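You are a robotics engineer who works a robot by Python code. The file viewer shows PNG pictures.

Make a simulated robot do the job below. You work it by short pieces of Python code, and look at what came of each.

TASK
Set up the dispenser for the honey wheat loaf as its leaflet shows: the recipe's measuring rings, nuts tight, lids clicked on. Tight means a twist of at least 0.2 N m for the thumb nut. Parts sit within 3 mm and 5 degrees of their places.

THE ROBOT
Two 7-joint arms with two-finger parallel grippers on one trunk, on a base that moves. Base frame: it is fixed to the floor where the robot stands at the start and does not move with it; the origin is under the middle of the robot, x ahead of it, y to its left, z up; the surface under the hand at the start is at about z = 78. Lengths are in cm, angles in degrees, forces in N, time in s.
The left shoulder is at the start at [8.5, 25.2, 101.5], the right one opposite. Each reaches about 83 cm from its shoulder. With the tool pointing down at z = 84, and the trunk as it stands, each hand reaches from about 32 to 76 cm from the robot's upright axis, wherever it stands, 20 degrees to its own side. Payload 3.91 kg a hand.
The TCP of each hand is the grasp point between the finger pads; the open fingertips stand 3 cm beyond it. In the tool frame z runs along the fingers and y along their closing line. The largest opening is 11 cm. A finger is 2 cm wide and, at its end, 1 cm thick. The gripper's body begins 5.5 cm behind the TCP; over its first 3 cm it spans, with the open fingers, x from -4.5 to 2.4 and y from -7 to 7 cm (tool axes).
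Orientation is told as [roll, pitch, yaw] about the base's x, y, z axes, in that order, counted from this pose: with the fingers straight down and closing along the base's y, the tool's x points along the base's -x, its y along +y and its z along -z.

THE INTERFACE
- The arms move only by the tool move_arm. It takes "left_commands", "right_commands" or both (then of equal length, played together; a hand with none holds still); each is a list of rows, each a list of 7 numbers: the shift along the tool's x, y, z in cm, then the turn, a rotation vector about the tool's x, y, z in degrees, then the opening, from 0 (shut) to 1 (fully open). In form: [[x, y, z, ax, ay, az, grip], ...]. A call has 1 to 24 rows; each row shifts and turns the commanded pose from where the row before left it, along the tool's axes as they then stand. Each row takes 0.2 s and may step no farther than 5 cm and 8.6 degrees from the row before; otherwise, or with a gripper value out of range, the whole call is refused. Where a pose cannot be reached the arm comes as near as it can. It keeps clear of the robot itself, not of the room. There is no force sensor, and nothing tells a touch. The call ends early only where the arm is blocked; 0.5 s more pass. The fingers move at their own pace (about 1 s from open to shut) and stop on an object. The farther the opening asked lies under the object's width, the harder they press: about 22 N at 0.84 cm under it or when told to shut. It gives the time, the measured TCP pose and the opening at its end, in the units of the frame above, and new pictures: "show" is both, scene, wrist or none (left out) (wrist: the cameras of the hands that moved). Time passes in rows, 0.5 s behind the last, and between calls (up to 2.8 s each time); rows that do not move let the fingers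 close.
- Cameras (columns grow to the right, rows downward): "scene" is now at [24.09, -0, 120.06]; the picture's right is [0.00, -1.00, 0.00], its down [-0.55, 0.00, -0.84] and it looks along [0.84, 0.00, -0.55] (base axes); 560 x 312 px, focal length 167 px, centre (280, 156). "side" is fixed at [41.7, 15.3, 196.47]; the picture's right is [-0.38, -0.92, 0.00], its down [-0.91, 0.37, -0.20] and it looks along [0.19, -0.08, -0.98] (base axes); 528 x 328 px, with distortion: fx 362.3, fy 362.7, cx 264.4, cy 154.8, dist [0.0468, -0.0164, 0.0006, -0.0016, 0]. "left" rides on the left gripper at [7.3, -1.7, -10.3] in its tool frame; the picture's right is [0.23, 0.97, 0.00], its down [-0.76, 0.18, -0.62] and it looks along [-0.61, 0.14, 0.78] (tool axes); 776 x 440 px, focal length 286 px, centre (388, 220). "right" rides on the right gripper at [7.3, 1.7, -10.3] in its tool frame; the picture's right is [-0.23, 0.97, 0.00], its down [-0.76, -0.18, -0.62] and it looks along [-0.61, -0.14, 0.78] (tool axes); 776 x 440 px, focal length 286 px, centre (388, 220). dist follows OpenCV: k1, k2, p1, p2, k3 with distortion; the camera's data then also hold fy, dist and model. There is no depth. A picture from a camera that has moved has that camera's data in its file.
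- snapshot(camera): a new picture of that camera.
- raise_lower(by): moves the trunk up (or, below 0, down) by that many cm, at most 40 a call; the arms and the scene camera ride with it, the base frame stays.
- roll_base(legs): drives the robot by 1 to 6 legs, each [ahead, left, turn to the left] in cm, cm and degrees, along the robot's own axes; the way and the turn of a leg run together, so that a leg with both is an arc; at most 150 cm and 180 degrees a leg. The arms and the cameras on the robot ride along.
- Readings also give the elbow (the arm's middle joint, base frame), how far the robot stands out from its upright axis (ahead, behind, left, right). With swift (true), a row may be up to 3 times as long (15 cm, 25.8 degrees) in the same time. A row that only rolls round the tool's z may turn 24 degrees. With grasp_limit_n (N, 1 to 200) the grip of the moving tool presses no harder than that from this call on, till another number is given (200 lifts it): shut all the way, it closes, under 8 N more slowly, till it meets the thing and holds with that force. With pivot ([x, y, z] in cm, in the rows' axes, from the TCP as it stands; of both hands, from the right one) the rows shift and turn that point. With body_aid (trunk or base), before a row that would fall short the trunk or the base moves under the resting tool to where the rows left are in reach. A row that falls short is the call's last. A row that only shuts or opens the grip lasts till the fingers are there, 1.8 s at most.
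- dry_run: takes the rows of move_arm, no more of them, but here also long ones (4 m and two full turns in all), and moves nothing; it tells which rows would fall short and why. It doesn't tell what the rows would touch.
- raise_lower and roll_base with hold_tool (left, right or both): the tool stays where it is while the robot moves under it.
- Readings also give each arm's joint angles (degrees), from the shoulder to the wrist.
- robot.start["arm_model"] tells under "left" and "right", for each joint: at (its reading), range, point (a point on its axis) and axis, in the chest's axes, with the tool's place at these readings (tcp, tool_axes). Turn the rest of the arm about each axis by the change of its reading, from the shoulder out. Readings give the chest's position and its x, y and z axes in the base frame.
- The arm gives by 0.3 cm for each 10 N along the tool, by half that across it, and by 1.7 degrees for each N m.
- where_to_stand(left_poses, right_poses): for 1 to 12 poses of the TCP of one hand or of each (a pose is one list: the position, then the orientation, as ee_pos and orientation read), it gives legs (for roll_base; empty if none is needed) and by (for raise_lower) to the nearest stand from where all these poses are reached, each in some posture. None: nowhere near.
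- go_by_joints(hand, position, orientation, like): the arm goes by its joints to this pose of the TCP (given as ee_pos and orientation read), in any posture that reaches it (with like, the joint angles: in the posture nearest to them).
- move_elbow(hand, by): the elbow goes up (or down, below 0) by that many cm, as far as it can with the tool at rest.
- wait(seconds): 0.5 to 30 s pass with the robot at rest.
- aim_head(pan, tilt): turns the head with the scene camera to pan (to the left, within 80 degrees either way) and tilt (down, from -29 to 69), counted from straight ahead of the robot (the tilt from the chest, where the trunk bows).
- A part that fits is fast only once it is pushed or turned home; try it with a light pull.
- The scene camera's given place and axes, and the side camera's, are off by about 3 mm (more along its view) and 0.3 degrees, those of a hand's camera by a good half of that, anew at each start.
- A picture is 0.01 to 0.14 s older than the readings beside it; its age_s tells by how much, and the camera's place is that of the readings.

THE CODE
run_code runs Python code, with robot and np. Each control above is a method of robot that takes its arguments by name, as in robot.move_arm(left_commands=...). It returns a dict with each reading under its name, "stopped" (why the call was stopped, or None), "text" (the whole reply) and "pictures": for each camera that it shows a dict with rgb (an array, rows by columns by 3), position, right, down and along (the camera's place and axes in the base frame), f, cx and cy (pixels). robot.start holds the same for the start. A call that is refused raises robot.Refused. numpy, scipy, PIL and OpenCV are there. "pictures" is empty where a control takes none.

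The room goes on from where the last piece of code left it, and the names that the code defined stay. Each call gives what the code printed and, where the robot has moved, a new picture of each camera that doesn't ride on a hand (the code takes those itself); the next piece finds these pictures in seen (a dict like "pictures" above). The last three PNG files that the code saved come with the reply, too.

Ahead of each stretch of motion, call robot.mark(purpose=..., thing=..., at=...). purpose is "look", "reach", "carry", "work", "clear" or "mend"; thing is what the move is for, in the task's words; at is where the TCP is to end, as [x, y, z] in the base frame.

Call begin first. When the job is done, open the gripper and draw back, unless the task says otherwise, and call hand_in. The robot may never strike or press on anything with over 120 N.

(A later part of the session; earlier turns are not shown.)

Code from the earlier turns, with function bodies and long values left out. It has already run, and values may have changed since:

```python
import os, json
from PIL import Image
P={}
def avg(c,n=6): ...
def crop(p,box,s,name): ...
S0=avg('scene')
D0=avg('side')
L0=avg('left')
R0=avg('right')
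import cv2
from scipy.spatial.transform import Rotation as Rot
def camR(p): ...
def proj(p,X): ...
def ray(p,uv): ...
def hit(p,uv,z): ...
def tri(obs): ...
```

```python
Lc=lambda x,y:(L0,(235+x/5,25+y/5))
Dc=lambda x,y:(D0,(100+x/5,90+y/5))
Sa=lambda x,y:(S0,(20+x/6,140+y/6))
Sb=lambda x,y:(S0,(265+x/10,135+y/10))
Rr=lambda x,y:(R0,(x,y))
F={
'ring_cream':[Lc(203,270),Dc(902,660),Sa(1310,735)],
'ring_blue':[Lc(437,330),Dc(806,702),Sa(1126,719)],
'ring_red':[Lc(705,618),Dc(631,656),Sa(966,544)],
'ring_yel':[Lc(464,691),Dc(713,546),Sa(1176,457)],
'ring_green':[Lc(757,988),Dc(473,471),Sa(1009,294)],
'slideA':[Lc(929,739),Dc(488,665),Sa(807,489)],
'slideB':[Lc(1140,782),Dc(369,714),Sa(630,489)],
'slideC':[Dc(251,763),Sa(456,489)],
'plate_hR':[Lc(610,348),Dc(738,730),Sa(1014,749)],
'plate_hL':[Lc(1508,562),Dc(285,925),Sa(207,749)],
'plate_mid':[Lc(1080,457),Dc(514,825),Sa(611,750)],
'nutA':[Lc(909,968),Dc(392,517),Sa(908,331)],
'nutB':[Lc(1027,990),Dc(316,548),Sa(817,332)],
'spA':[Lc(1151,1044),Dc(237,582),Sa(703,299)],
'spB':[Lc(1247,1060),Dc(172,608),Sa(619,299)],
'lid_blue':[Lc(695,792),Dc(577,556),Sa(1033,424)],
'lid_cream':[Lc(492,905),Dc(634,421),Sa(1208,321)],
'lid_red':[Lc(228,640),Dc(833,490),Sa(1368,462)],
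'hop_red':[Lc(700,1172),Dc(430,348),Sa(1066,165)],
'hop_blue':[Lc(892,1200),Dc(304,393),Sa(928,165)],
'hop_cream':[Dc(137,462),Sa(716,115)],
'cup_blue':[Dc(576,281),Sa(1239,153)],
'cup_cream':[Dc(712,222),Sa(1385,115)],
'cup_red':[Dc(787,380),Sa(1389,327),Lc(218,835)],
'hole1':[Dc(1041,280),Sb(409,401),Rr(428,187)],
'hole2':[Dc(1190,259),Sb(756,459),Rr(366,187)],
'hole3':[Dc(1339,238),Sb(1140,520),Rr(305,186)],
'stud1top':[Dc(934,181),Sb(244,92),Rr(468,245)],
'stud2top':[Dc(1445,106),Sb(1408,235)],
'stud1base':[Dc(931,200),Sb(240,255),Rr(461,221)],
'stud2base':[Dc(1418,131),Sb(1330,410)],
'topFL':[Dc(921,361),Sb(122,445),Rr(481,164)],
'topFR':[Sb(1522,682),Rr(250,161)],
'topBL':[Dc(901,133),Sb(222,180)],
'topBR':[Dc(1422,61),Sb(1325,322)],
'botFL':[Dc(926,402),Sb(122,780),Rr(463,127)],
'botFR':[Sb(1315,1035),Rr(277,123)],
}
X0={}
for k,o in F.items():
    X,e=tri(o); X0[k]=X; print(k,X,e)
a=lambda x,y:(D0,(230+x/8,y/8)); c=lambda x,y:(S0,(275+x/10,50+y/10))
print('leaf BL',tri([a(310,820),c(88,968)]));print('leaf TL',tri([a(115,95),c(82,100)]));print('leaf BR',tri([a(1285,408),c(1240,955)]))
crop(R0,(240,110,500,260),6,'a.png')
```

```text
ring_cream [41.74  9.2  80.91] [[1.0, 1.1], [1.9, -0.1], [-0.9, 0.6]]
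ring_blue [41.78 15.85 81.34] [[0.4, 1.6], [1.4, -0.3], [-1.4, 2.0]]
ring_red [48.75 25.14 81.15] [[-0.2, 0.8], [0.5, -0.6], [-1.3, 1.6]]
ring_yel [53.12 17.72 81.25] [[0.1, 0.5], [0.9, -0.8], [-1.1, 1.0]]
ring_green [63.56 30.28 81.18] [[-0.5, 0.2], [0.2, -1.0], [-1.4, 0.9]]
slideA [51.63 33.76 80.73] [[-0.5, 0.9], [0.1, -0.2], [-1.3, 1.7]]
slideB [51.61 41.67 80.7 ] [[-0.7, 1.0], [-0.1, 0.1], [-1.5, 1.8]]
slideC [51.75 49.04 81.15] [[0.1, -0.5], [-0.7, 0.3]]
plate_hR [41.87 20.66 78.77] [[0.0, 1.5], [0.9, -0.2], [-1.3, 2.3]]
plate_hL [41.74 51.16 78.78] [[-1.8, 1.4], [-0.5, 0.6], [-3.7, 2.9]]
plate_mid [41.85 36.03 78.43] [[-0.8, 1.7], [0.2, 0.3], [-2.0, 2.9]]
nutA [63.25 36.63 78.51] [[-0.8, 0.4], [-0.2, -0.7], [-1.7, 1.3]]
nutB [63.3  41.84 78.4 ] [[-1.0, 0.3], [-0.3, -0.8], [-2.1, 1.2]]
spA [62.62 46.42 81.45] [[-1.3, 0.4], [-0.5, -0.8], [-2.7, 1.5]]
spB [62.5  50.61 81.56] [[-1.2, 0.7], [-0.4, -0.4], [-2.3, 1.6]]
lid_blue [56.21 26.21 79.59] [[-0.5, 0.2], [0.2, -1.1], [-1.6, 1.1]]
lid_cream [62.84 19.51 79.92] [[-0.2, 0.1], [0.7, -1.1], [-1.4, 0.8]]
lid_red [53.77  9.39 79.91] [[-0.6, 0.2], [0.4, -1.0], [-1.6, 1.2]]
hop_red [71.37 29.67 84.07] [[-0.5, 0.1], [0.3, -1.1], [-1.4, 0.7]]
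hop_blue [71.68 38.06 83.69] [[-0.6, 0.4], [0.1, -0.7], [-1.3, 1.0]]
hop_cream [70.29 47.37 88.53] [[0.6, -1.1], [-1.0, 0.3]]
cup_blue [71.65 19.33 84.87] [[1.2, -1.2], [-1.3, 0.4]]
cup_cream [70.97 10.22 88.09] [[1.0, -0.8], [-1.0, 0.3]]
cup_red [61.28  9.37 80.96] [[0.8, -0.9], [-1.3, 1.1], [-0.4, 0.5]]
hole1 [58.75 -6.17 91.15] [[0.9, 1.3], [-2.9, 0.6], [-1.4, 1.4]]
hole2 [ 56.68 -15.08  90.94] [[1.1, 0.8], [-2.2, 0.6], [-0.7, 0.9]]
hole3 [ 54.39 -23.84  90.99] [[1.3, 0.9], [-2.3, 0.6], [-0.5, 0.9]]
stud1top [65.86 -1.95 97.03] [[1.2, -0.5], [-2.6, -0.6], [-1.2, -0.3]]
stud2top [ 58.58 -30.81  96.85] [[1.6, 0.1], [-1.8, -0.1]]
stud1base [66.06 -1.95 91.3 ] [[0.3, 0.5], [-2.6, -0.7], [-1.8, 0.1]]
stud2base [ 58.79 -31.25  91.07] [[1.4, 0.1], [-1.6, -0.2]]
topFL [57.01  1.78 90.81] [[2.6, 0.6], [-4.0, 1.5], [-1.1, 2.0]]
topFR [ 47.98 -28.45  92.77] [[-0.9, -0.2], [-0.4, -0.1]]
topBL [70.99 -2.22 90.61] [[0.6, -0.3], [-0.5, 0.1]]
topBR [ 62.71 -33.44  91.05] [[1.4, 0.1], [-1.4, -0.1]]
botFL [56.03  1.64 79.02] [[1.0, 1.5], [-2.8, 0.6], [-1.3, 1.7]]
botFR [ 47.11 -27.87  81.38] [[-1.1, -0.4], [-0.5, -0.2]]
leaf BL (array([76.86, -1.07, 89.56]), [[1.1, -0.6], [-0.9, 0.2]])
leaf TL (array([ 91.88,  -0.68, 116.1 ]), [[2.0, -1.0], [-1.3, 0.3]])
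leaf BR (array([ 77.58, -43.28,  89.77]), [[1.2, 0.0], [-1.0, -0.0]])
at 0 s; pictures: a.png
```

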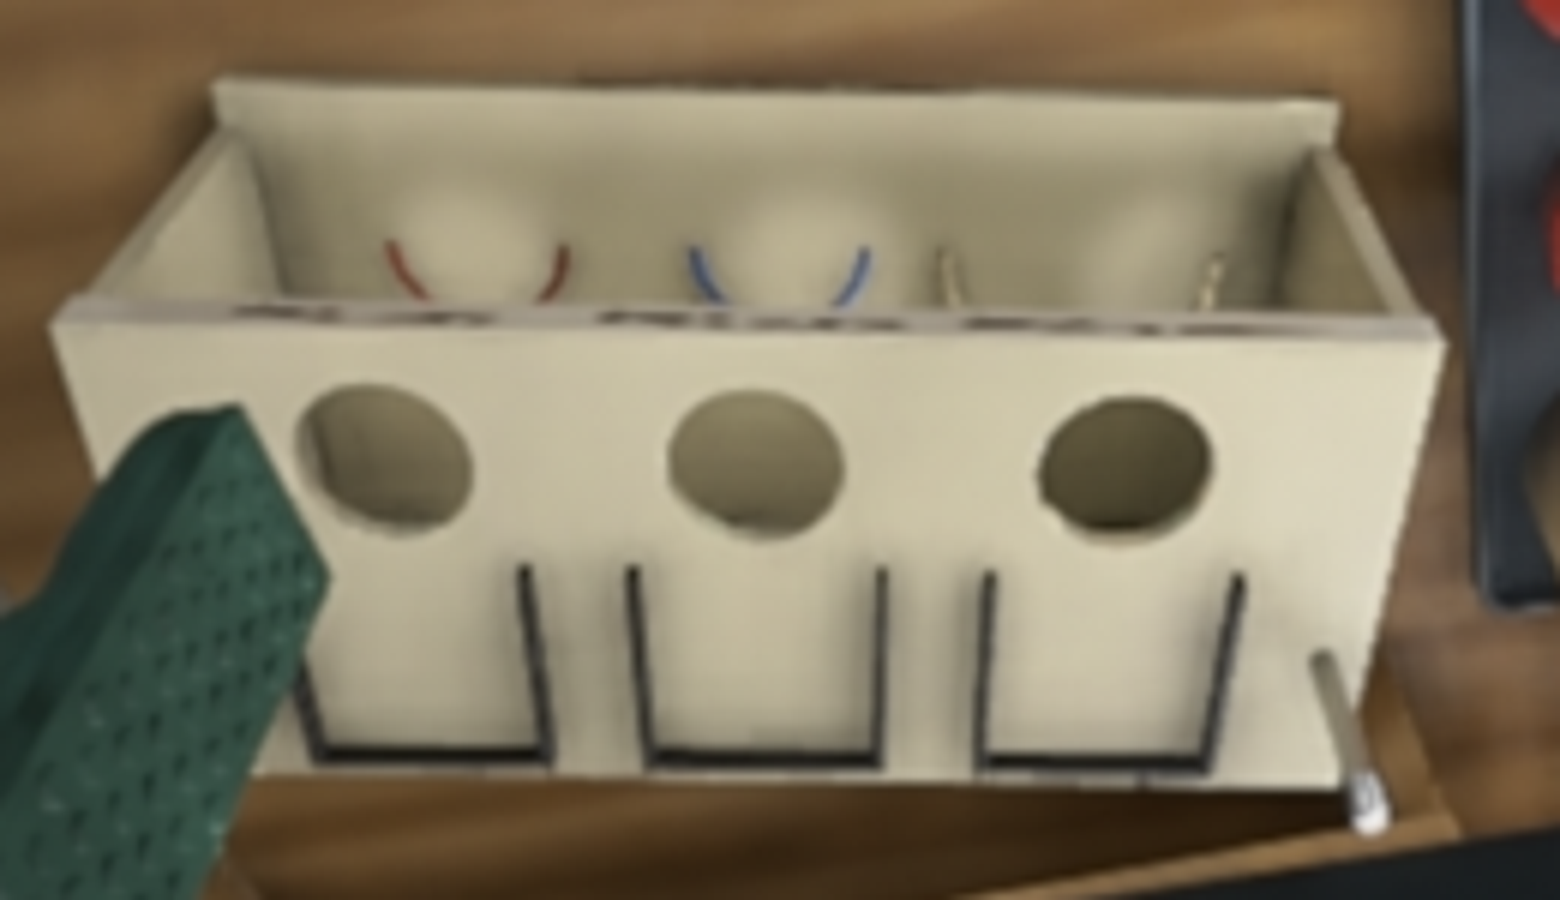

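```python
AM=robot.start['arm_model']
R00=np.diag([-1.,1,-1])
def Rori(o): return Rot.from_euler('xyz',o,degrees=True).as_matrix()@R00
def ori(R): return Rot.from_matrix(R@R00.T).as_euler('xyz',degrees=True)
def fk(h,q,full=False):
    m=AM[h]; R=np.eye(3); t=np.zeros(3); pts=[];axs=[]
    for i in range(7):
        a=np.array(m['axis'][i]);a=a/np.linalg.norm(a); p=np.array(m['point'][i])
        pts.append(R@p+t); axs.append(R@a)
        Ri=cv2.Rodrigues(a*np.radians(q[i]-m['at'][i]))[0]
        t=R@(p-Ri@p)+t; R=R@Ri
    P=R@np.array(m['tcp'])+t; Rt=R@np.array(m['tool_axes']).T
    return (P,Rt,np.array(pts),np.array(axs)) if full else (P,Rt)
st=robot.start
C0p=np.array(st['chest position']); C0R=np.array(st['chest axes']).T
for h in['left','right']:
    P_,R_=fk(h,st[h+'_joint angles']); print(C0p+C0R@P_, ori(C0R@R_), st[h+'_ee_pos'])
def Rz(a): return Rot.from_euler('z',a,degrees=True).as_matrix()
def ik(h,P,R,q0,Cp,CR,it=60,wmid=0.0):
    Pt=CR.T@(np.array(P,float)-Cp); Rt=CR.T@R; q=np.array(q0,float); rg=np.array(AM[h]['range'])
    lo=rg[:,0]+2;hi=rg[:,1]-2
    for k in range(it):
        p,r,pts,ax=fk(h,q,True)
        e=np.r_[Pt-p,20*Rot.from_matrix(Rt@r.T).as_rotvec()]
        if np.linalg.norm(e)<0.02: break
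        J=np.r_[np.cross(ax,p-pts).T,20*ax.T]
        free=np.ones(7,bool)
        for _ in range(3):
            Jf=J*free; dq=np.degrees(Jf.T@np.linalg.solve(Jf@Jf.T+1.0*np.eye(6),e))
            bad=((q<=lo)&(dq<0))|((q>=hi)&(dq>0))
            if not (bad&free).any(): break
            free&=~bad
        dq*=min(1,15/np.abs(dq).max()); q=np.clip(q+dq,lo,hi)
    return q,np.linalg.norm(e)
poses=[[70.3,47.4,86,0,0,0],[58.7,-31,100,0,0,0],[41.7,9.2,83,0,0,0],[62.5,50.6,82,0,0,0],[60.3,-25.3,106,0,0,-14],[71.6,19.3,84,0,0,0]]
print(robot.where_to_stand(left_poses=poses))
print(robot.where_to_stand(left_poses=poses[:1]))
print(robot.where_to_stand(left_poses=poses[1:2]))
```

```text
[ 35.79  24.35 114.98] [-0.05 -0.08  0.02] [35.69, 24.33, 114.98]
[ 42.41  -8.18 117.07] [ 0.07 -0.04 -0.17] [42.44, -8.24, 117.03]
{'stopped': None, 'text': 'legs: [[0.0, 7.5, 0.0], [0.0, 0.0, -60.0]]\nby: 20.0', 'legs': [[0.0, 7.5, 0.0], [0.0, 0.0, -60.0]], 'by': 20.0, 'pictures': {}}
{'stopped': None, 'text': 'legs: [[7.5, 0.0, 0.0], [0.0, 0.0, -30.0]]\nby: 0.0', 'legs': [[7.5, 0.0, 0.0], [0.0, 0.0, -30.0]], 'by': 0.0, 'pictures': {}}
{'stopped': None, 'text': 'legs: [[7.5, -22.5, 0.0], [0.0, 0.0, -15.0]]\nby: 0.0', 'legs': [[7.5, -22.5, 0.0], [0.0, 0.0, -15.0]], 'by': 0.0, 'pictures': {}}
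at 0 s; pictures: scene, side
```

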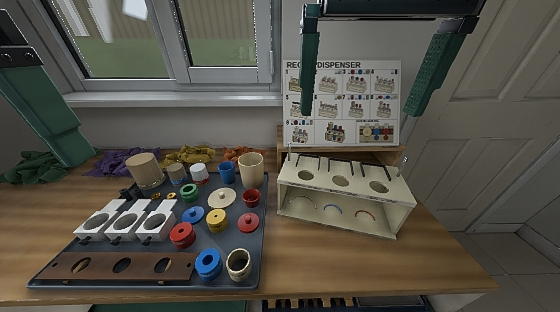

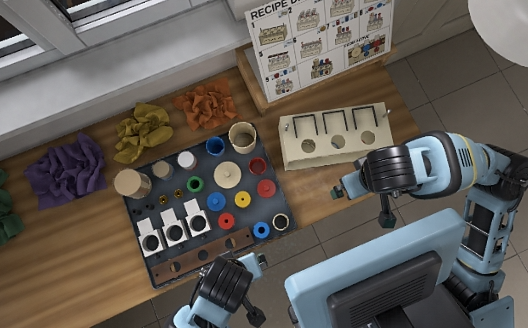

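```python
def chest_for(bx,by,hd):
    return np.array([bx,by,0])+Rz(hd)@(C0p-[0.25,-0.21,0]), Rz(hd)@C0R
def Rt(yaw,pitch=0,roll=0):
    # pitch>0: fingers lean ahead (toward yaw direction); roll about tool z
    return Rz(yaw)@Rot.from_euler('y',-pitch,degrees=True).as_matrix()@R00@Rz(roll)
T={'slideC':([51.7,49,82.5],Rt(0)),'slideA':([51.6,33.8,82.5],Rt(0)),'s3':([60.2,-25.4,96],Rt(-14)),'s3hi':([60.2,-25.4,104],Rt(-14)),'s1':([64.6,-7.7,96],Rt(-14)),
'rcream':([41.7,9.2,83],Rt(0)),'rcreamhi':([41.7,9.2,92],Rt(0)),'rblue':([41.8,15.8,83],Rt(0)),'rred':([48.7,25.1,83],Rt(0)),
'spB':([62.5,50.6,83],Rt(0)),'st2':([58.7,-31,103],Rt(-14)),'st2b':([58.7,-31,103],Rt(100)),'st2c':([58.7,-31,103],Rt(-120)),
'plate':([41.8,36,81],Rt(90)),'platehi':([62.4,-16.5,102],Rt(76)),
'hcream':([70.3,47.4,86],Rt(0)),'hcreamhi':([70.3,47.4,98],Rt(0)),'hblue':([71.7,38,84],Rt(0)),'hred':([71.4,29.7,84],Rt(0)),
'lid1':([64.6,-7.7,113],Rt(-14)),'lid3':([60.2,-25.4,108],Rt(-14)),'lidred':([53.8,9.4,82],Rt(0))}
qs=st['left_joint angles']
for b in [(0,0,0),(4,-7,-30),(5,-5,-30),(4,-10,-25),(2,-3,-40),(5,-12,-20),(4,-3,-35)]:
    Cp,CR=chest_for(*b); sh=Cp+CR@[2,25.2,0]
    out=[]
    for k,(p,R) in T.items():
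        q,e=ik('left',p,R,qs,Cp,CR,it=120)
        w=np.array(p)-R[:,2]*19
        out.append(f"{k}:{np.linalg.norm(w-sh):.0f}"+('' if e<0.1 else f'!{e:.1f}'))
    print(b,sh,' '.join(out))
```

```text
(0, 0, 0) [  8.2   25.51 101.51] slideC:49 slideA:44 s3:74!44.5 s3hi:76!44.7 s1:67!29.7 rcream:37!2.8 rcreamhi:38!2.6 rblue:35 rred:41 spB:60 st2:79!49.5 st2b:79!40.2 st2c:79!41.7 plate:35 platehi:71!35.3 hcream:66!2.1 hcreamhi:68!3.4 hblue:65!3.3 hred:63!5.3 lid1:72!31.5 lid3:77!45.0 lidred:48!7.0
(4, -7, -30) [ 23.86  10.99 101.51] slideC:47 slideA:36 s3:53!7.2 s3hi:56!8.4 s1:47 rcream:18!6.3 rcreamhi:20!4.9 rblue:19!5.8 rred:29 spB:55 st2:58!14.2 st2b:58!11.5 st2c:58!10.9 plate:31 platehi:51 hcream:59 hcreamhi:61 hblue:55 hred:51 lid1:54 lid3:57!9.7 lidred:30
(5, -5, -30) [ 24.86  12.99 101.51] slideC:45 slideA:34 s3:54!8.0 s3hi:56!10.6 s1:47 rcream:17!6.8 rcreamhi:20!5.4 rblue:17!6.9 rred:27 spB:53 st2:59!16.3 st2b:59!13.0 st2c:59!16.6 plate:29 platehi:52!1.6 hcream:57 hcreamhi:59 hblue:53 hred:49 lid1:54 lid3:58!11.7 lidred:29
(4, -10, -25) [ 22.21   9.65 101.51] slideC:49 slideA:38 s3:53!7.4 s3hi:56!10.5 s1:48 rcream:19!5.2 rcreamhi:22!3.8 rblue:21!4.4 rred:31 spB:57 st2:58!16.1 st2b:58!12.4 st2c:58!14.0 plate:33 platehi:52!1.8 hcream:61 hcreamhi:63 hblue:57 hred:53 lid1:55 lid3:58!11.7 lidred:32
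(2, -3, -40) [ 24.68  11.27 101.51] slideC:46 slideA:35 s3:53!1.6 s3hi:55!3.5 s1:46 rcream:17!6.9 rcreamhi:20!5.5 rblue:18!6.5 rred:28 spB:55 st2:58!8.4 st2b:58!8.4 st2c:58!6.8 plate:30 platehi:51 hcream:58 hcreamhi:60 hblue:54 hred:50 lid1:54 lid3:57!5.0 lidred:29
(5, -12, -20) [ 21.43   9.17 101.51] slideC:50 slideA:39 s3:54!10.0 s3hi:56!13.3 s1:48 rcream:20!4.6 rcreamhi:22!3.2 rblue:21!3.8 rred:32 spB:58 st2:59!18.8 st2b:59!13.7 st2c:59!14.7 plate:34 platehi:52!4.1 hcream:62 hcreamhi:64 hblue:58 hred:54 lid1:55!0.8 lid3:58!14.2 lidred:32
(4, -3, -35) [ 25.35  13.19 101.51] slideC:44 slideA:33 s3:54!6.7 s3hi:56!6.9 s1:46 rcream:17!7.1 rcreamhi:19!5.7 rblue:17!7.3 rred:26!0.3 spB:53 st2:59!13.0 st2b:59!11.4 st2c:59!11.4 plate:28 platehi:51 hcream:57 hcreamhi:59 hblue:53 hred:49 lid1:54 lid3:58!8.5 lidred:29
at 0 s; pictures: none, as the robot has not moved
```

```python
from scipy.spatial.transform import Slerp
CMD={h:[np.array(st[h+'_ee_pos'],float),Rori(st[h+'_orientation']),1.0] for h in('left','right')}
LAST=st
def make_path(h,wps,v=4.5,w=8.0,blend=6.0,slow_end=True,ease=True,gdone=0.8):
    """wps: list of (pos,R or None,grip or None). returns absolute samples"""
    P=[CMD[h][0]];Rs=[CMD[h][1]];G=[CMD[h][2]]
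    for wp in wps:
        P.append(np.array(wp[0],float) if wp[0] is not None else P[-1])
        Rs.append(wp[1] if len(wp)>1 and wp[1] is not None else Rs[-1])
        G.append(wp[2] if len(wp)>2 and wp[2] is not None else G[-1])
    n=len(P)-1; P=np.array(P); L=np.linalg.norm(np.diff(P,axis=0),axis=1)
    ts=np.linspace(0,n,n*200+1)
    pos=np.stack([np.interp(ts,np.arange(n+1),P[:,k]) for k in range(3)],1)
    for i in range(1,n):
        if L[i-1]<1e-6 or L[i]<1e-6: continue
        b=blend[i-1] if hasattr(blend,'__len__') else blend
        a0=min(0.5,b/L[i-1]);a1=min(0.5,b/L[i])
        if b<=0: continue
        A=P[i]+(P[i-1]-P[i])*a0;B=P[i]+(P[i+1]-P[i])*a1
        m=(ts>=i-a0)&(ts<=i+a1); s=np.where(ts[m]<i,0.5*(ts[m]-i+a0)/a0,0.5+0.5*(ts[m]-i)/a1)[:,None]
        pos[m]=(1-s)**2*A+2*s*(1-s)*P[i]+s*s*B
    rot=Slerp(np.arange(n+1),Rot.from_matrix(np.array(Rs)))(ts)
    g=np.interp(ts,np.arange(n+1),G)
    vv=np.array([v[min(int(t),n-1)] for t in ts[:-1]]) if hasattr(v,'__len__') else v
    dp=np.linalg.norm(np.diff(pos,axis=0),axis=1)/vv; da=np.degrees((rot[:-1].inv()*rot[1:]).magnitude())/w
    dg=np.abs(np.diff(g))/0.2
    s=np.r_[0,np.cumsum(np.maximum(np.maximum(dp,da),dg)+1e-9)]; S=s[-1]
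    N=1
    while True:
        wt=np.ones(N)
        if ease and N>=3: wt[0]=0.55
        if slow_end and N>=3: wt[-1]=0.35; wt[-2]=min(wt[-2],0.75)
        if wt.sum()>=S: break
        N+=1
    ss=np.cumsum(wt)/wt.sum()*S
    tt=np.clip(np.interp(ss,s,ts),0,n)
    pp=np.stack([np.interp(tt,ts,pos[:,k]) for k in range(3)],1)
    rr=Slerp(np.arange(n+1),Rot.from_matrix(np.array(Rs)))(tt).as_matrix()
    gg=np.interp(tt,np.arange(n+1),G)
    return [(pp[i],rr[i],float(np.clip(gg[i],0,1))) for i in range(N)]
def to_rows(h,samples,start=None):
    p,R,_=start or CMD[h]; rows=[]
    for q,Q,g in samples:
        rows.append([float(x) for x in np.r_[R.T@(q-p),np.degrees(Rot.from_matrix(R.T@Q).as_rotvec()),g]]); p,R=q,Q
    return rows
def report(r,h):
    p=np.array(r[h+'_ee_pos']);R=Rori(r[h+'_orientation'])
    print(f"t={r['clock']} {h} pos",p,'ori',r[h+'_orientation'],'w',r[h+'_width'],'| err',p-CMD[h][0],np.degrees(Rot.from_matrix(R@CMD[h][1].T).as_rotvec()),'| q',r[h+'_joint angles'],'stopped',r['stopped'])
def play(h,samples,show=None,**kw):
    global LAST
    for i in range(0,len(samples),24):
        ch=samples[i:i+24]; rows=to_rows(h,ch)
        a={h+'_commands':rows}; a.update(kw)
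        if show and i+24>=len(samples): a['show']=show
        r=robot.move_arm(**a); LAST=r
        CMD[h]=[ch[-1][0].copy(),ch[-1][1].copy(),ch[-1][2]]
        report(r,h)
        if r['stopped']:
            print(r['text']); raise RuntimeError('stopped')
    return r
def dry(h,samples):
    rows=to_rows(h,samples[:24]); r=robot.dry_run(**{h+'_commands':rows}); print(len(samples),'rows;',r['text']); return r
def go(h,wps,purpose=None,thing=None,show=None,kw={},**k):
    s=make_path(h,wps,**k)
    if purpose: robot.mark(purpose=purpose,thing=thing,at=[round(float(x),1) for x in s[-1][0]])
    return play(h,s,show=show,**kw)
VIEWS=[]
def view(h,n=4,tag=''):
    p=avg(h,n); p['tcp']=np.array(LAST[h+'_ee_pos']); p['Rt']=Rori(LAST[h+'_orientation']); p['cmd']=[CMD[h][0].copy(),CMD[h][1].copy()]
    p['hand']=h;p['tag']=tag;p['width']=LAST[h+'_width'];p['q']=LAST[h+'_joint angles'];VIEWS.append(p); return p
def fakecam(h,P,R):
    s=1 if h=='left' else -1
    al=np.array([-7.3,1.7*s,0]); 
    src=L0 if h=='left' else R0
    Rs=Rori(st[h+'_orientation']); ps=np.array(st[h+'_ee_pos'])
    M=R@Rs.T
    return dict(position=np.array(P)+M@(src['position']-ps),right=M@src['right'],down=M@src['down'],along=M@src['along'],f=286.,cx=388.,cy=220.)
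Rl=Rt(6,38); Pl=np.array([66,-23.5,114.5])
fc=fakecam('right',Pl,Rl); print(fc['position'],proj(fc,[[76.9,-1,89.6],[91.9,-.7,116],[77.6,-43.3,89.8],[92.6,-43,116]]))
s=make_path('right',[(Pl,Rl,1.0)]); dry('right',s)
```

```text
[ 53.73 -23.06 118.18] [[584.6  -35.3 ]
 [581.48 246.45]
 [183.49  48.6 ]
 [263.83 293.96]]
8 rows; every row is in reach
at 0 s; pictures: scene, side
```

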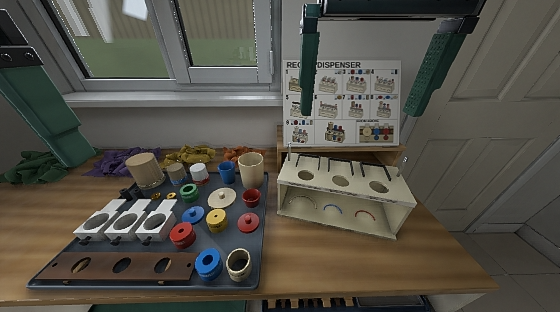

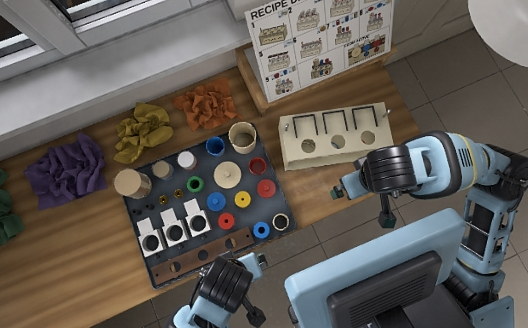

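```python
r=go('right',[([65.5,-23,114],Rt(3,38),1.0)],'look','leaflet')
V1=view('right',6,'leaflet')
im=Image.fromarray(V1['rgb']).rotate(180).crop((120,130,680,440)).resize((1680,930),Image.BICUBIC); im.save('a.png')
```

```text
t=2.2 right pos [ 65.55 -22.94 113.99] ori [-0.1, -37.9, 2.9] w 11.0 | err [ 0.05  0.06 -0.01] [-0.08  0.1  -0.16] | q [152.5, 35.8, -84.0, 79.1, -97.0, 87.3, -139.4] stopped None
at 2 s; pictures: scene, side, a.png
```

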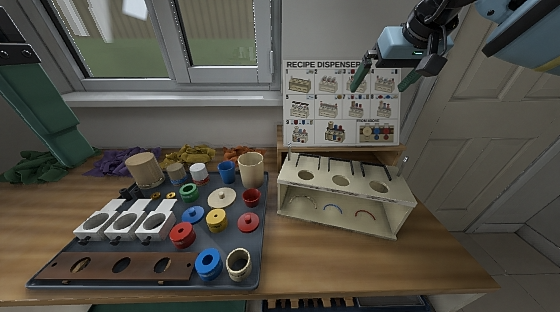

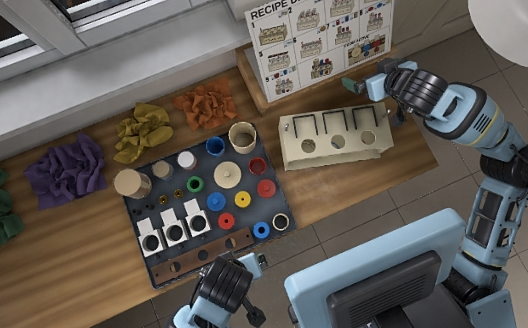

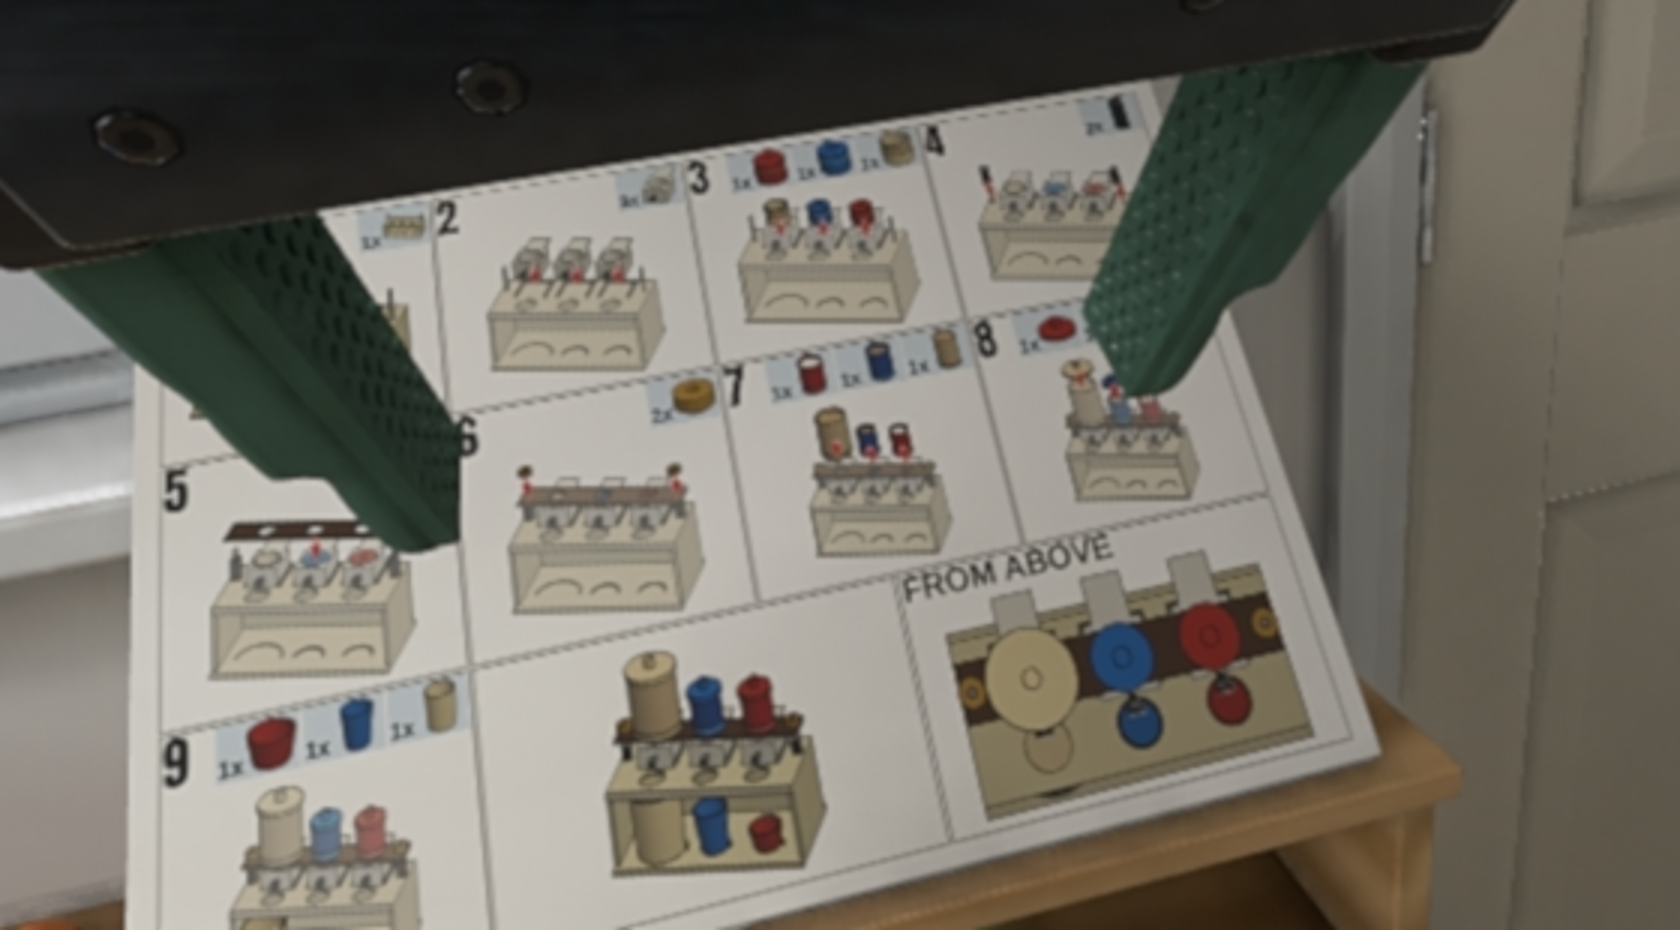

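```python
im=Image.fromarray(V1['rgb']).rotate(180)
im.crop((260,160,510,340)).resize((1750,1260),Image.BICUBIC).save('a.png')
im.crop((300,300,590,440)).resize((1740,840),Image.BICUBIC).save('b.png')
S1=avg('scene');D1=avg('side')
a_=crop(S1,(330,0,480,110),7,'c.png'); b_=crop(D1,(330,40,470,150),7,'c.png')
w=Image.new('RGB',(a_.width+b_.width,a_.height)); w.paste(a_,(0,0)); w.paste(b_,(a_.width,0)); w.save('c.png')
```

```text
at 2 s; pictures: a.png, b.png
```

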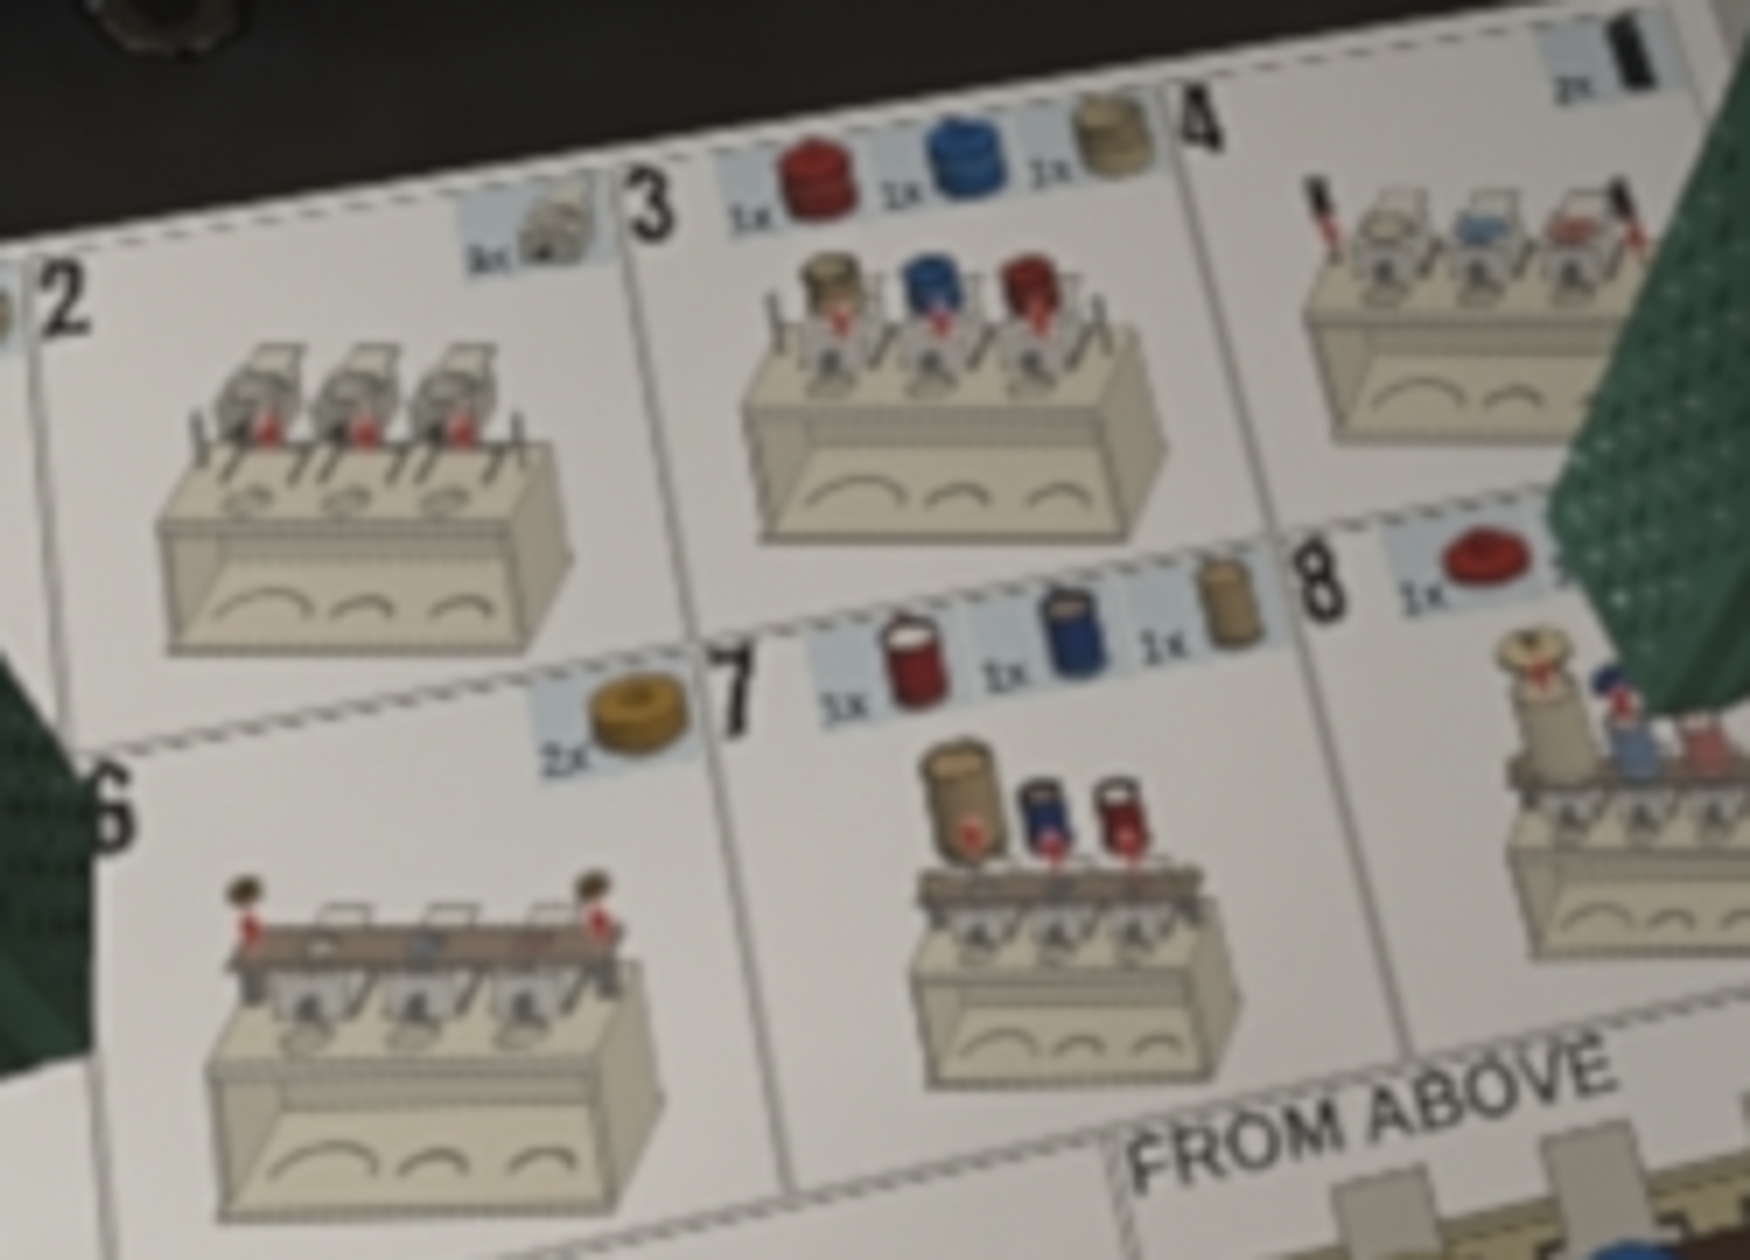

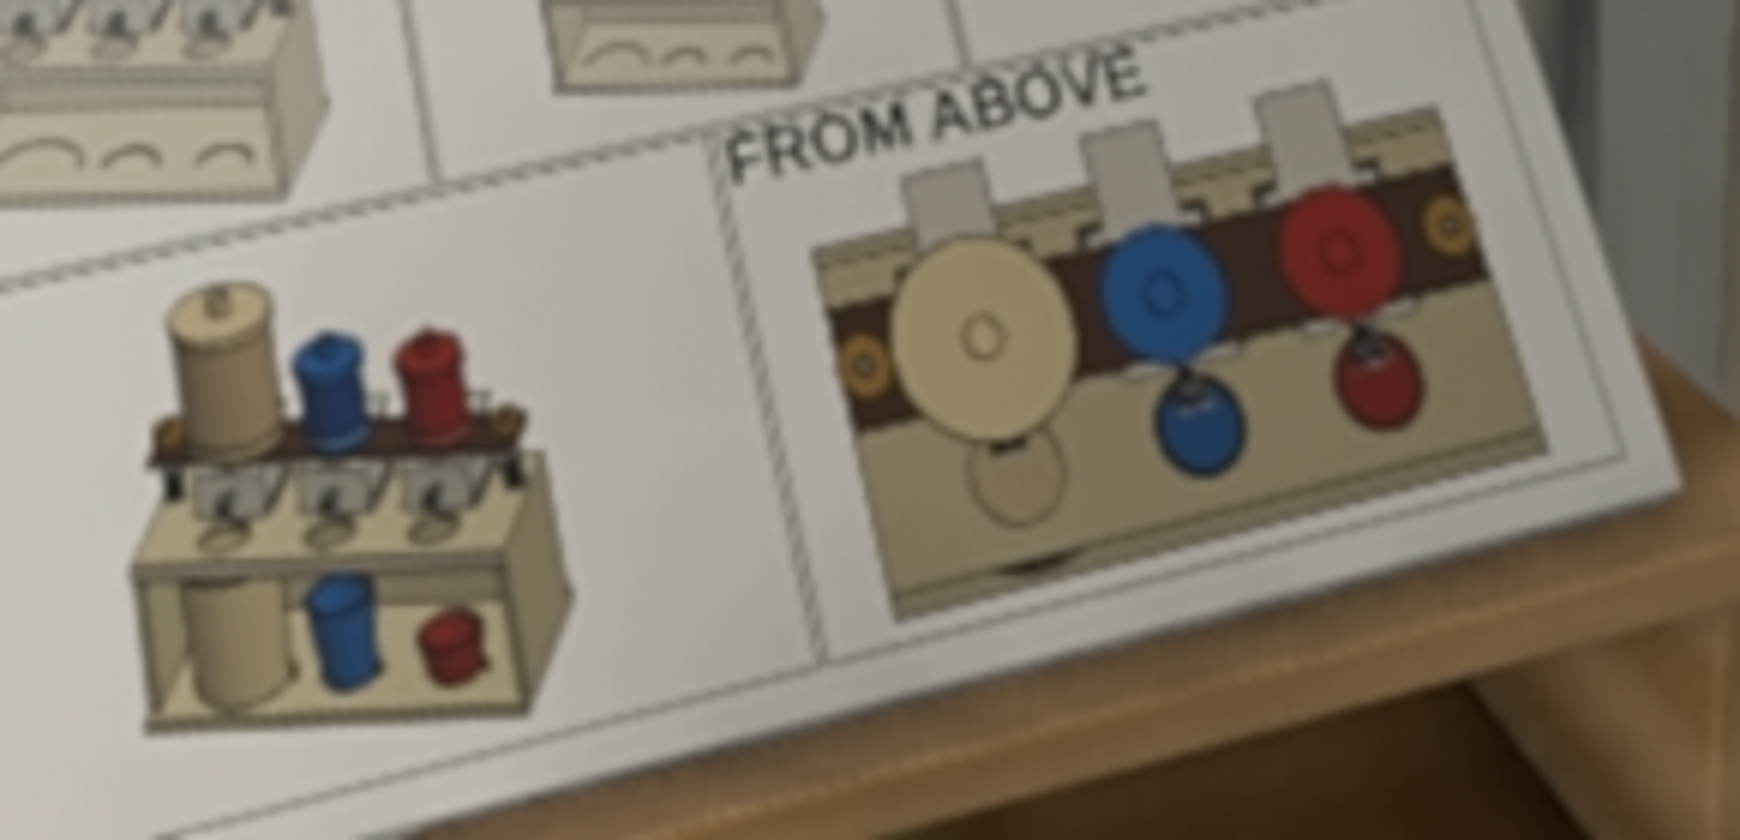

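View /workdir/runs/start0/c.png

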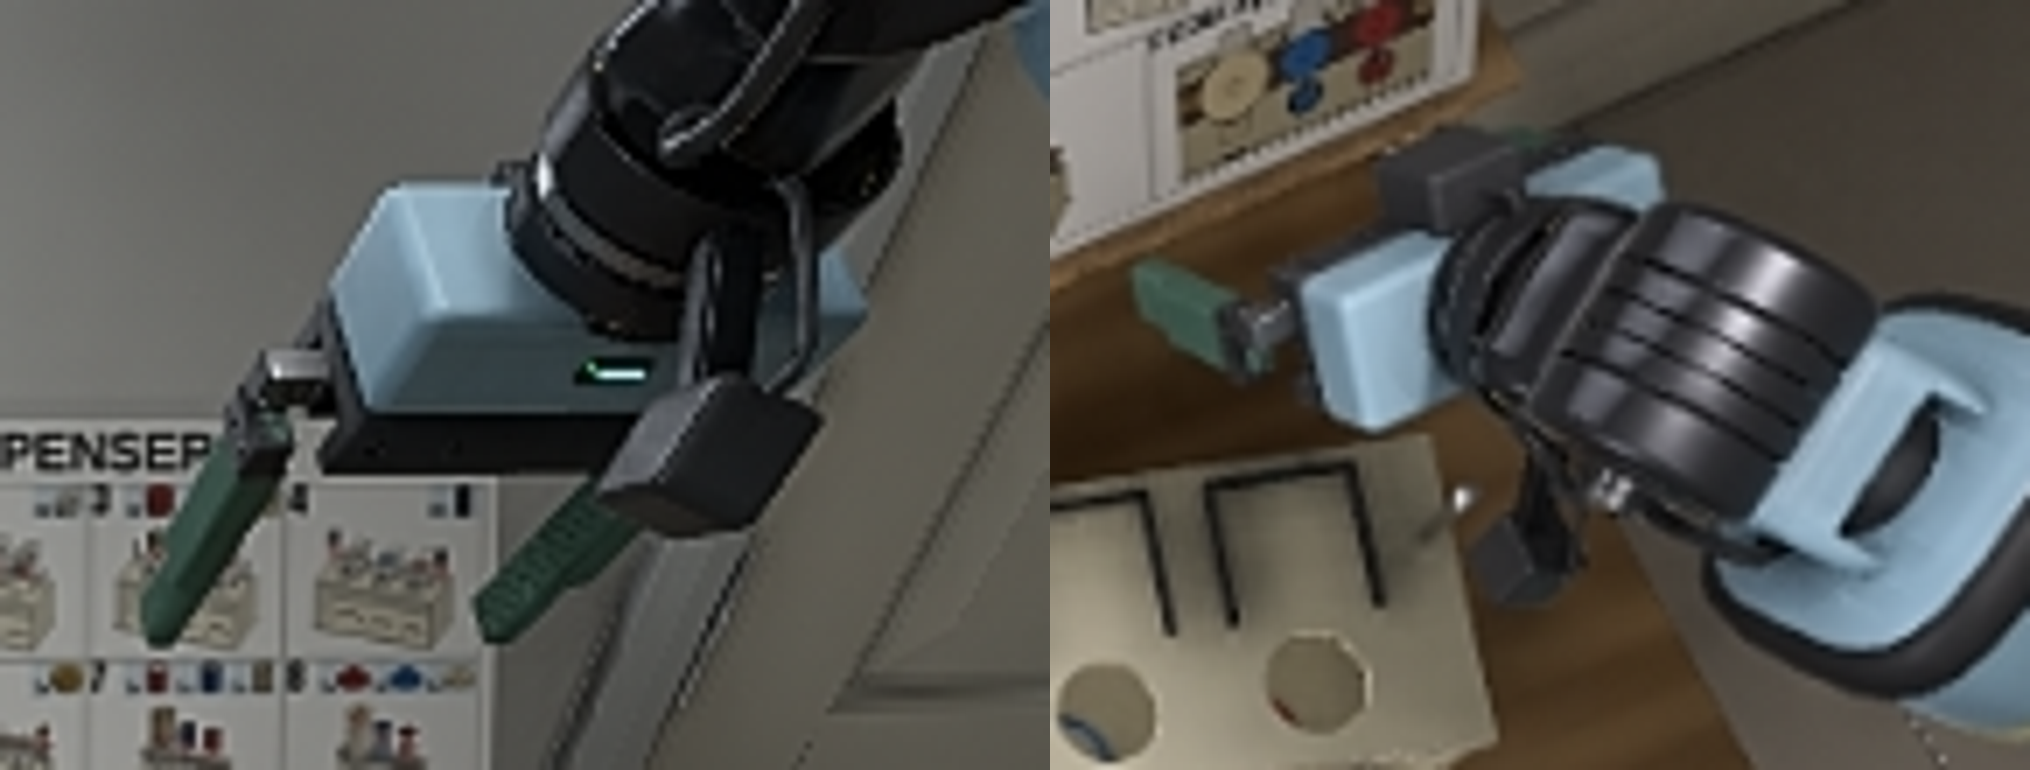

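```python
s=make_path('right',[([49,-17,100],Rt(-6,38),1.0)]); r=dry('right',s)
if 'every row' in r['text']:
    robot.mark(purpose='look',thing='recipe strip on the dispenser',at=[49,-17,100]); play('right',s)
    V2=view('right',6,'strip')
    im=Image.fromarray(V2['rgb']).rotate(180); im.resize((1552,880),Image.BICUBIC).save('a.png')
    im.crop((130,260,670,440)).resize((1890,630),Image.BICUBIC).save('b.png')
```

```text
7 rows; every row is in reach
t=4.1 right pos [ 49.04 -16.91 100.11] ori [-0.2, -38.0, -6.0] w 11.0 | err [0.04 0.09 0.11] [-0.16  0.02 -0.12] | q [147.4, 43.6, -87.4, 128.5, -103.9, 94.4, -90.7] stopped None
at 4 s; pictures: scene, side, a.png, b.png
```

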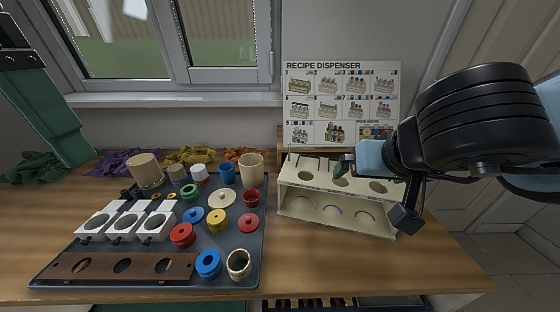

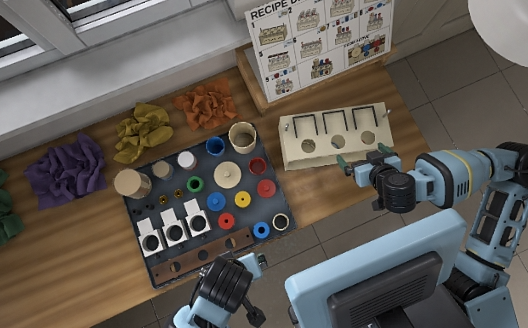

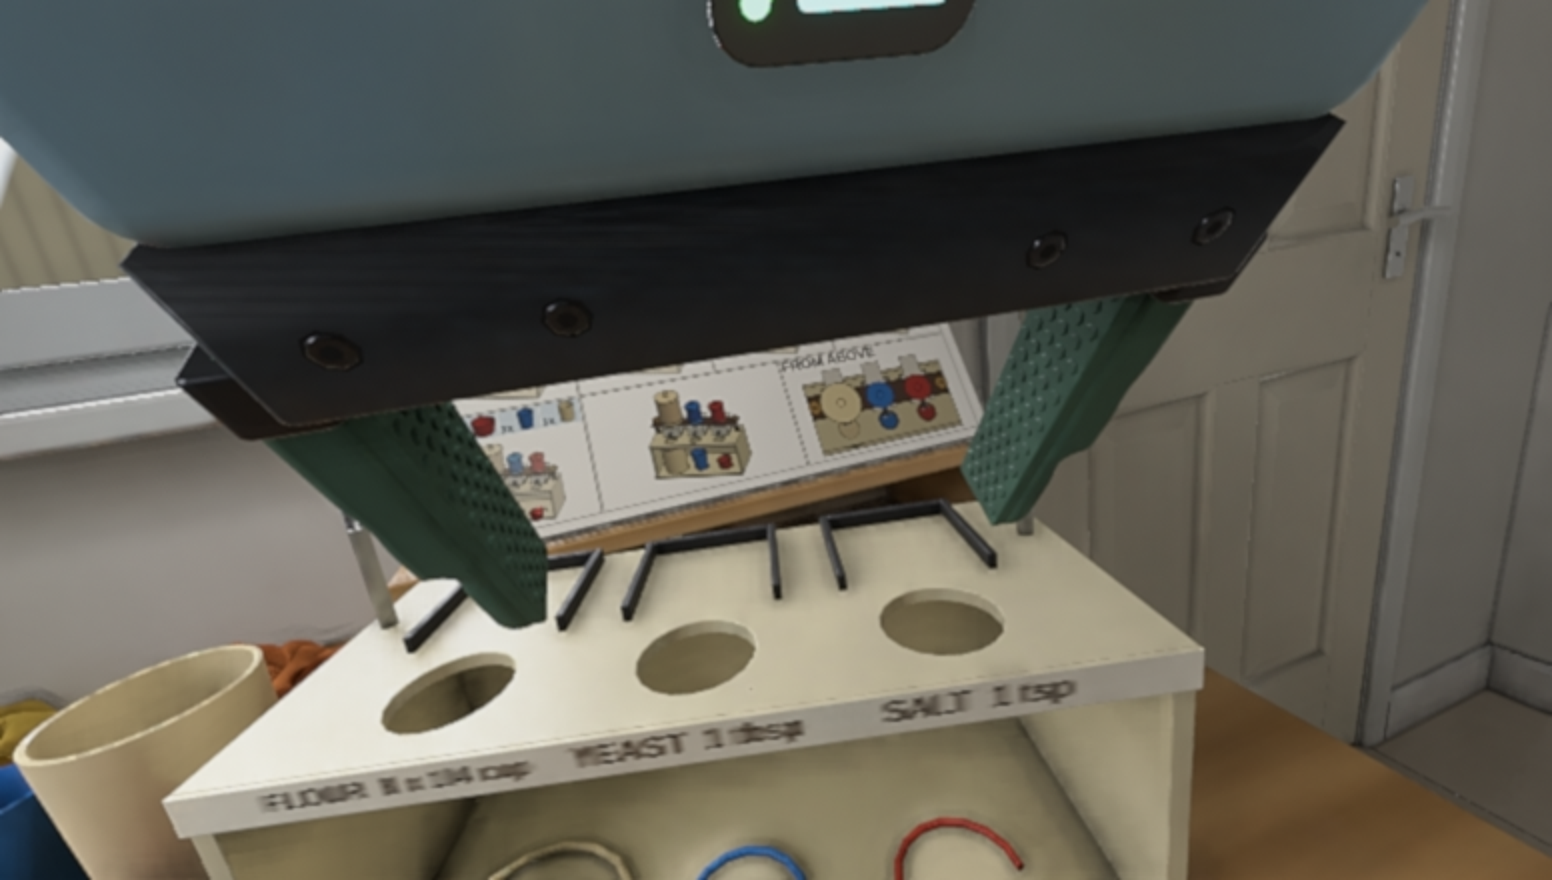

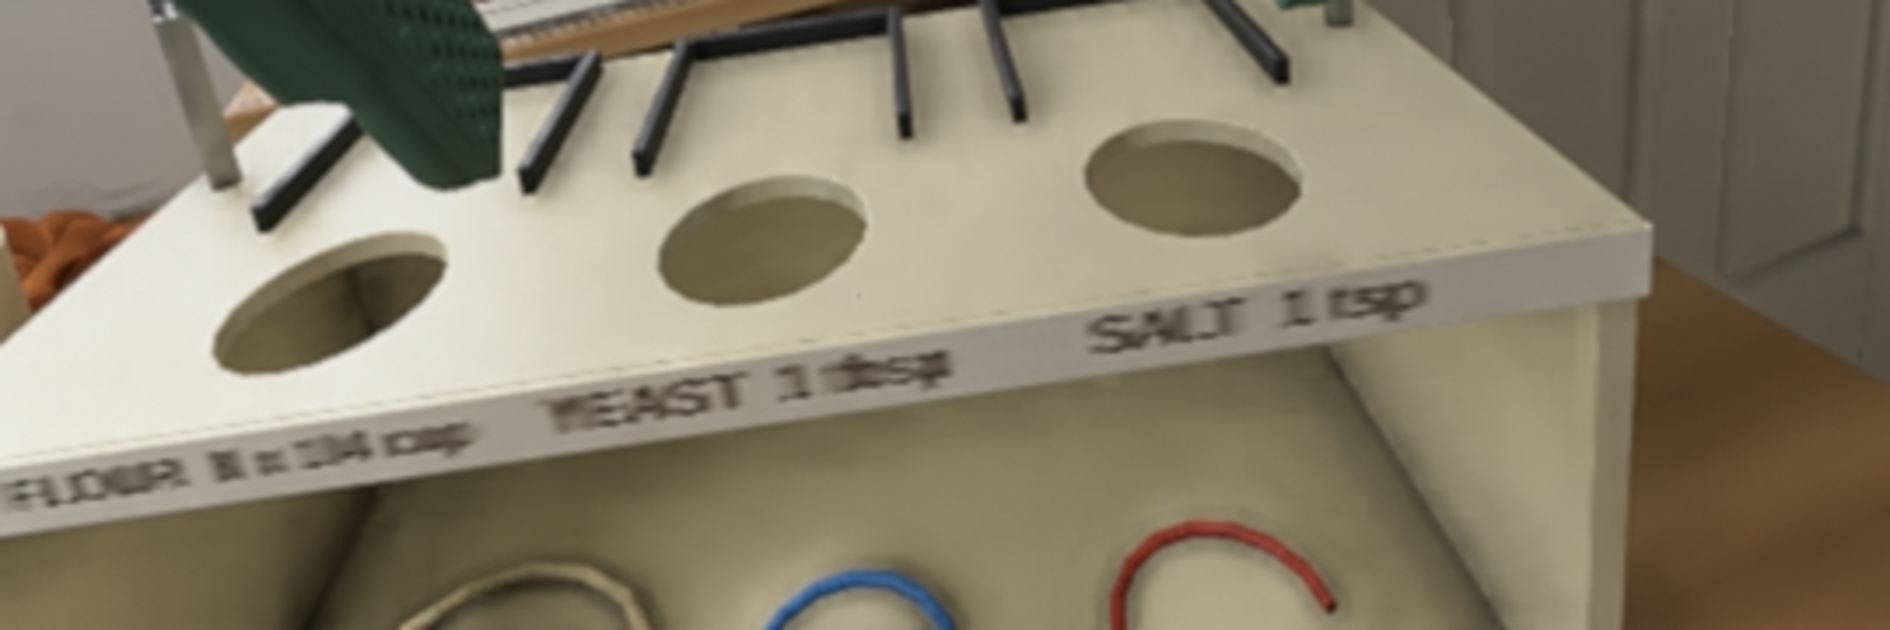

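```python
rng=np.random.default_rng(0)
rgL=np.array(AM['left']['range'])
def multi(h,p,R,Cp,CR,n=30):
    sols=[]
    for i in range(n):
        q0=rng.uniform(rgL[:,0],rgL[:,1]); q,e=ik(h,p,R,q0,Cp,CR,it=60)
        if e<0.1:
            _,_,pts,_=fk(h,q,True); el=Cp+CR@pts[3]
            sols.append((q,el,np.min(np.minimum(q-rgL[:,0],rgL[:,1]-q))))
    return sols
Cp,CR=chest_for(0.25,-0.21,0)
for q,el,m in sorted(multi('left',[45,34,96],Rt(0),Cp,CR,50),key=lambda s:-s[2])[:14]: print(q.round(0),el.round(0),round(m))
print(LAST['text'])
```

```text
code5:34: RuntimeWarning: divide by zero encountered in scalar divide
  dq*=min(1,15/np.abs(dq).max()); q=np.clip(q+dq,lo,hi)
[  -5.  118.   53.  114.  -67.   90. -135.] [ 21.  54. 114.] 25
[   6.  123.   38.  114.  -62.   82. -139.] [ 20.  52. 118.] 24
[-15. 115.  66. 114. 110. -95.  47.] [ 22.  54. 111.] 20
[ 11. 128.  30. 114. 122. -77.  38.] [ 20.  51. 120.] 19
[ 153.   66.  -99.  114.  -73.  100. -132.] [ 23.  55. 109.] 15
[ 156.   66. -103.  114.  108.  -99.   48.] [ 23.  55. 109.] 14
[ 16. 135.  21. 114. 128. -71.  33.] [ 19.  48. 123.] 12
[ 147.   67.  -92.  114.  106. -103.   49.] [ 23.  55. 107.] 12
[ -35.  113.   90.  114.  105. -103.   49.] [ 23.  55. 107.] 12
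[ 142.   66.  -86.  114.  -76.  105. -130.] [ 24.  55. 106.] 10
[ 139.   66.  -83.  114.  104. -106.   50.] [ 24.  55. 106.] 9
[ 19. 141.  14. 114. 134. -65.  28.] [ 19.  46. 126.] 6
[ 124.   64.  -64.  114.  -80.  113. -128.] [ 25.  54. 102.] 2
[ 20. 145.  10. 114. 138. -62.  25.] [ 19.  44. 127.] 2
clock: 4.1
left_ee_pos: [35.69, 24.32, 114.98]
left_orientation: [0.0, 0.0, 0.2]
left_width: 11.0
left_joint angles: [24.3, 137.4, 50.7, 108.4, 145.2, -98.6, 49.8]
left_elbow: [15.19, 46.21, 126.86]
right_ee_pos: [49.04, -16.91, 100.11]
right_orientation: [-0.2, -38.0, -6.0]
right_width: 11.0
right_joint angles: [147.4, 43.6, -87.4, 128.5, -103.9, 94.4, -90.7]
right_elbow: [32.28, -46.08, 111.99]
right joints allow a turn about the tool's z of: [270.0, -80.0]
trunk travel left (down, up): [-27.5, 23.9]
robot x, y, heading: [0.25, -0.21, -0.0]
stands out: [52.2, 31.9, 54.0, 52.4]
chest position: [6.84, -0.08, 102.8]
chest axes: [[0.8209, 0.0001, -0.5711], [0.0, 1.0, 0.0001], [0.5711, -0.0001, 0.8209]]
head pan, tilt: [0.0, 33.1]
at 4 s; pictures: none, as the robot has not moved
```

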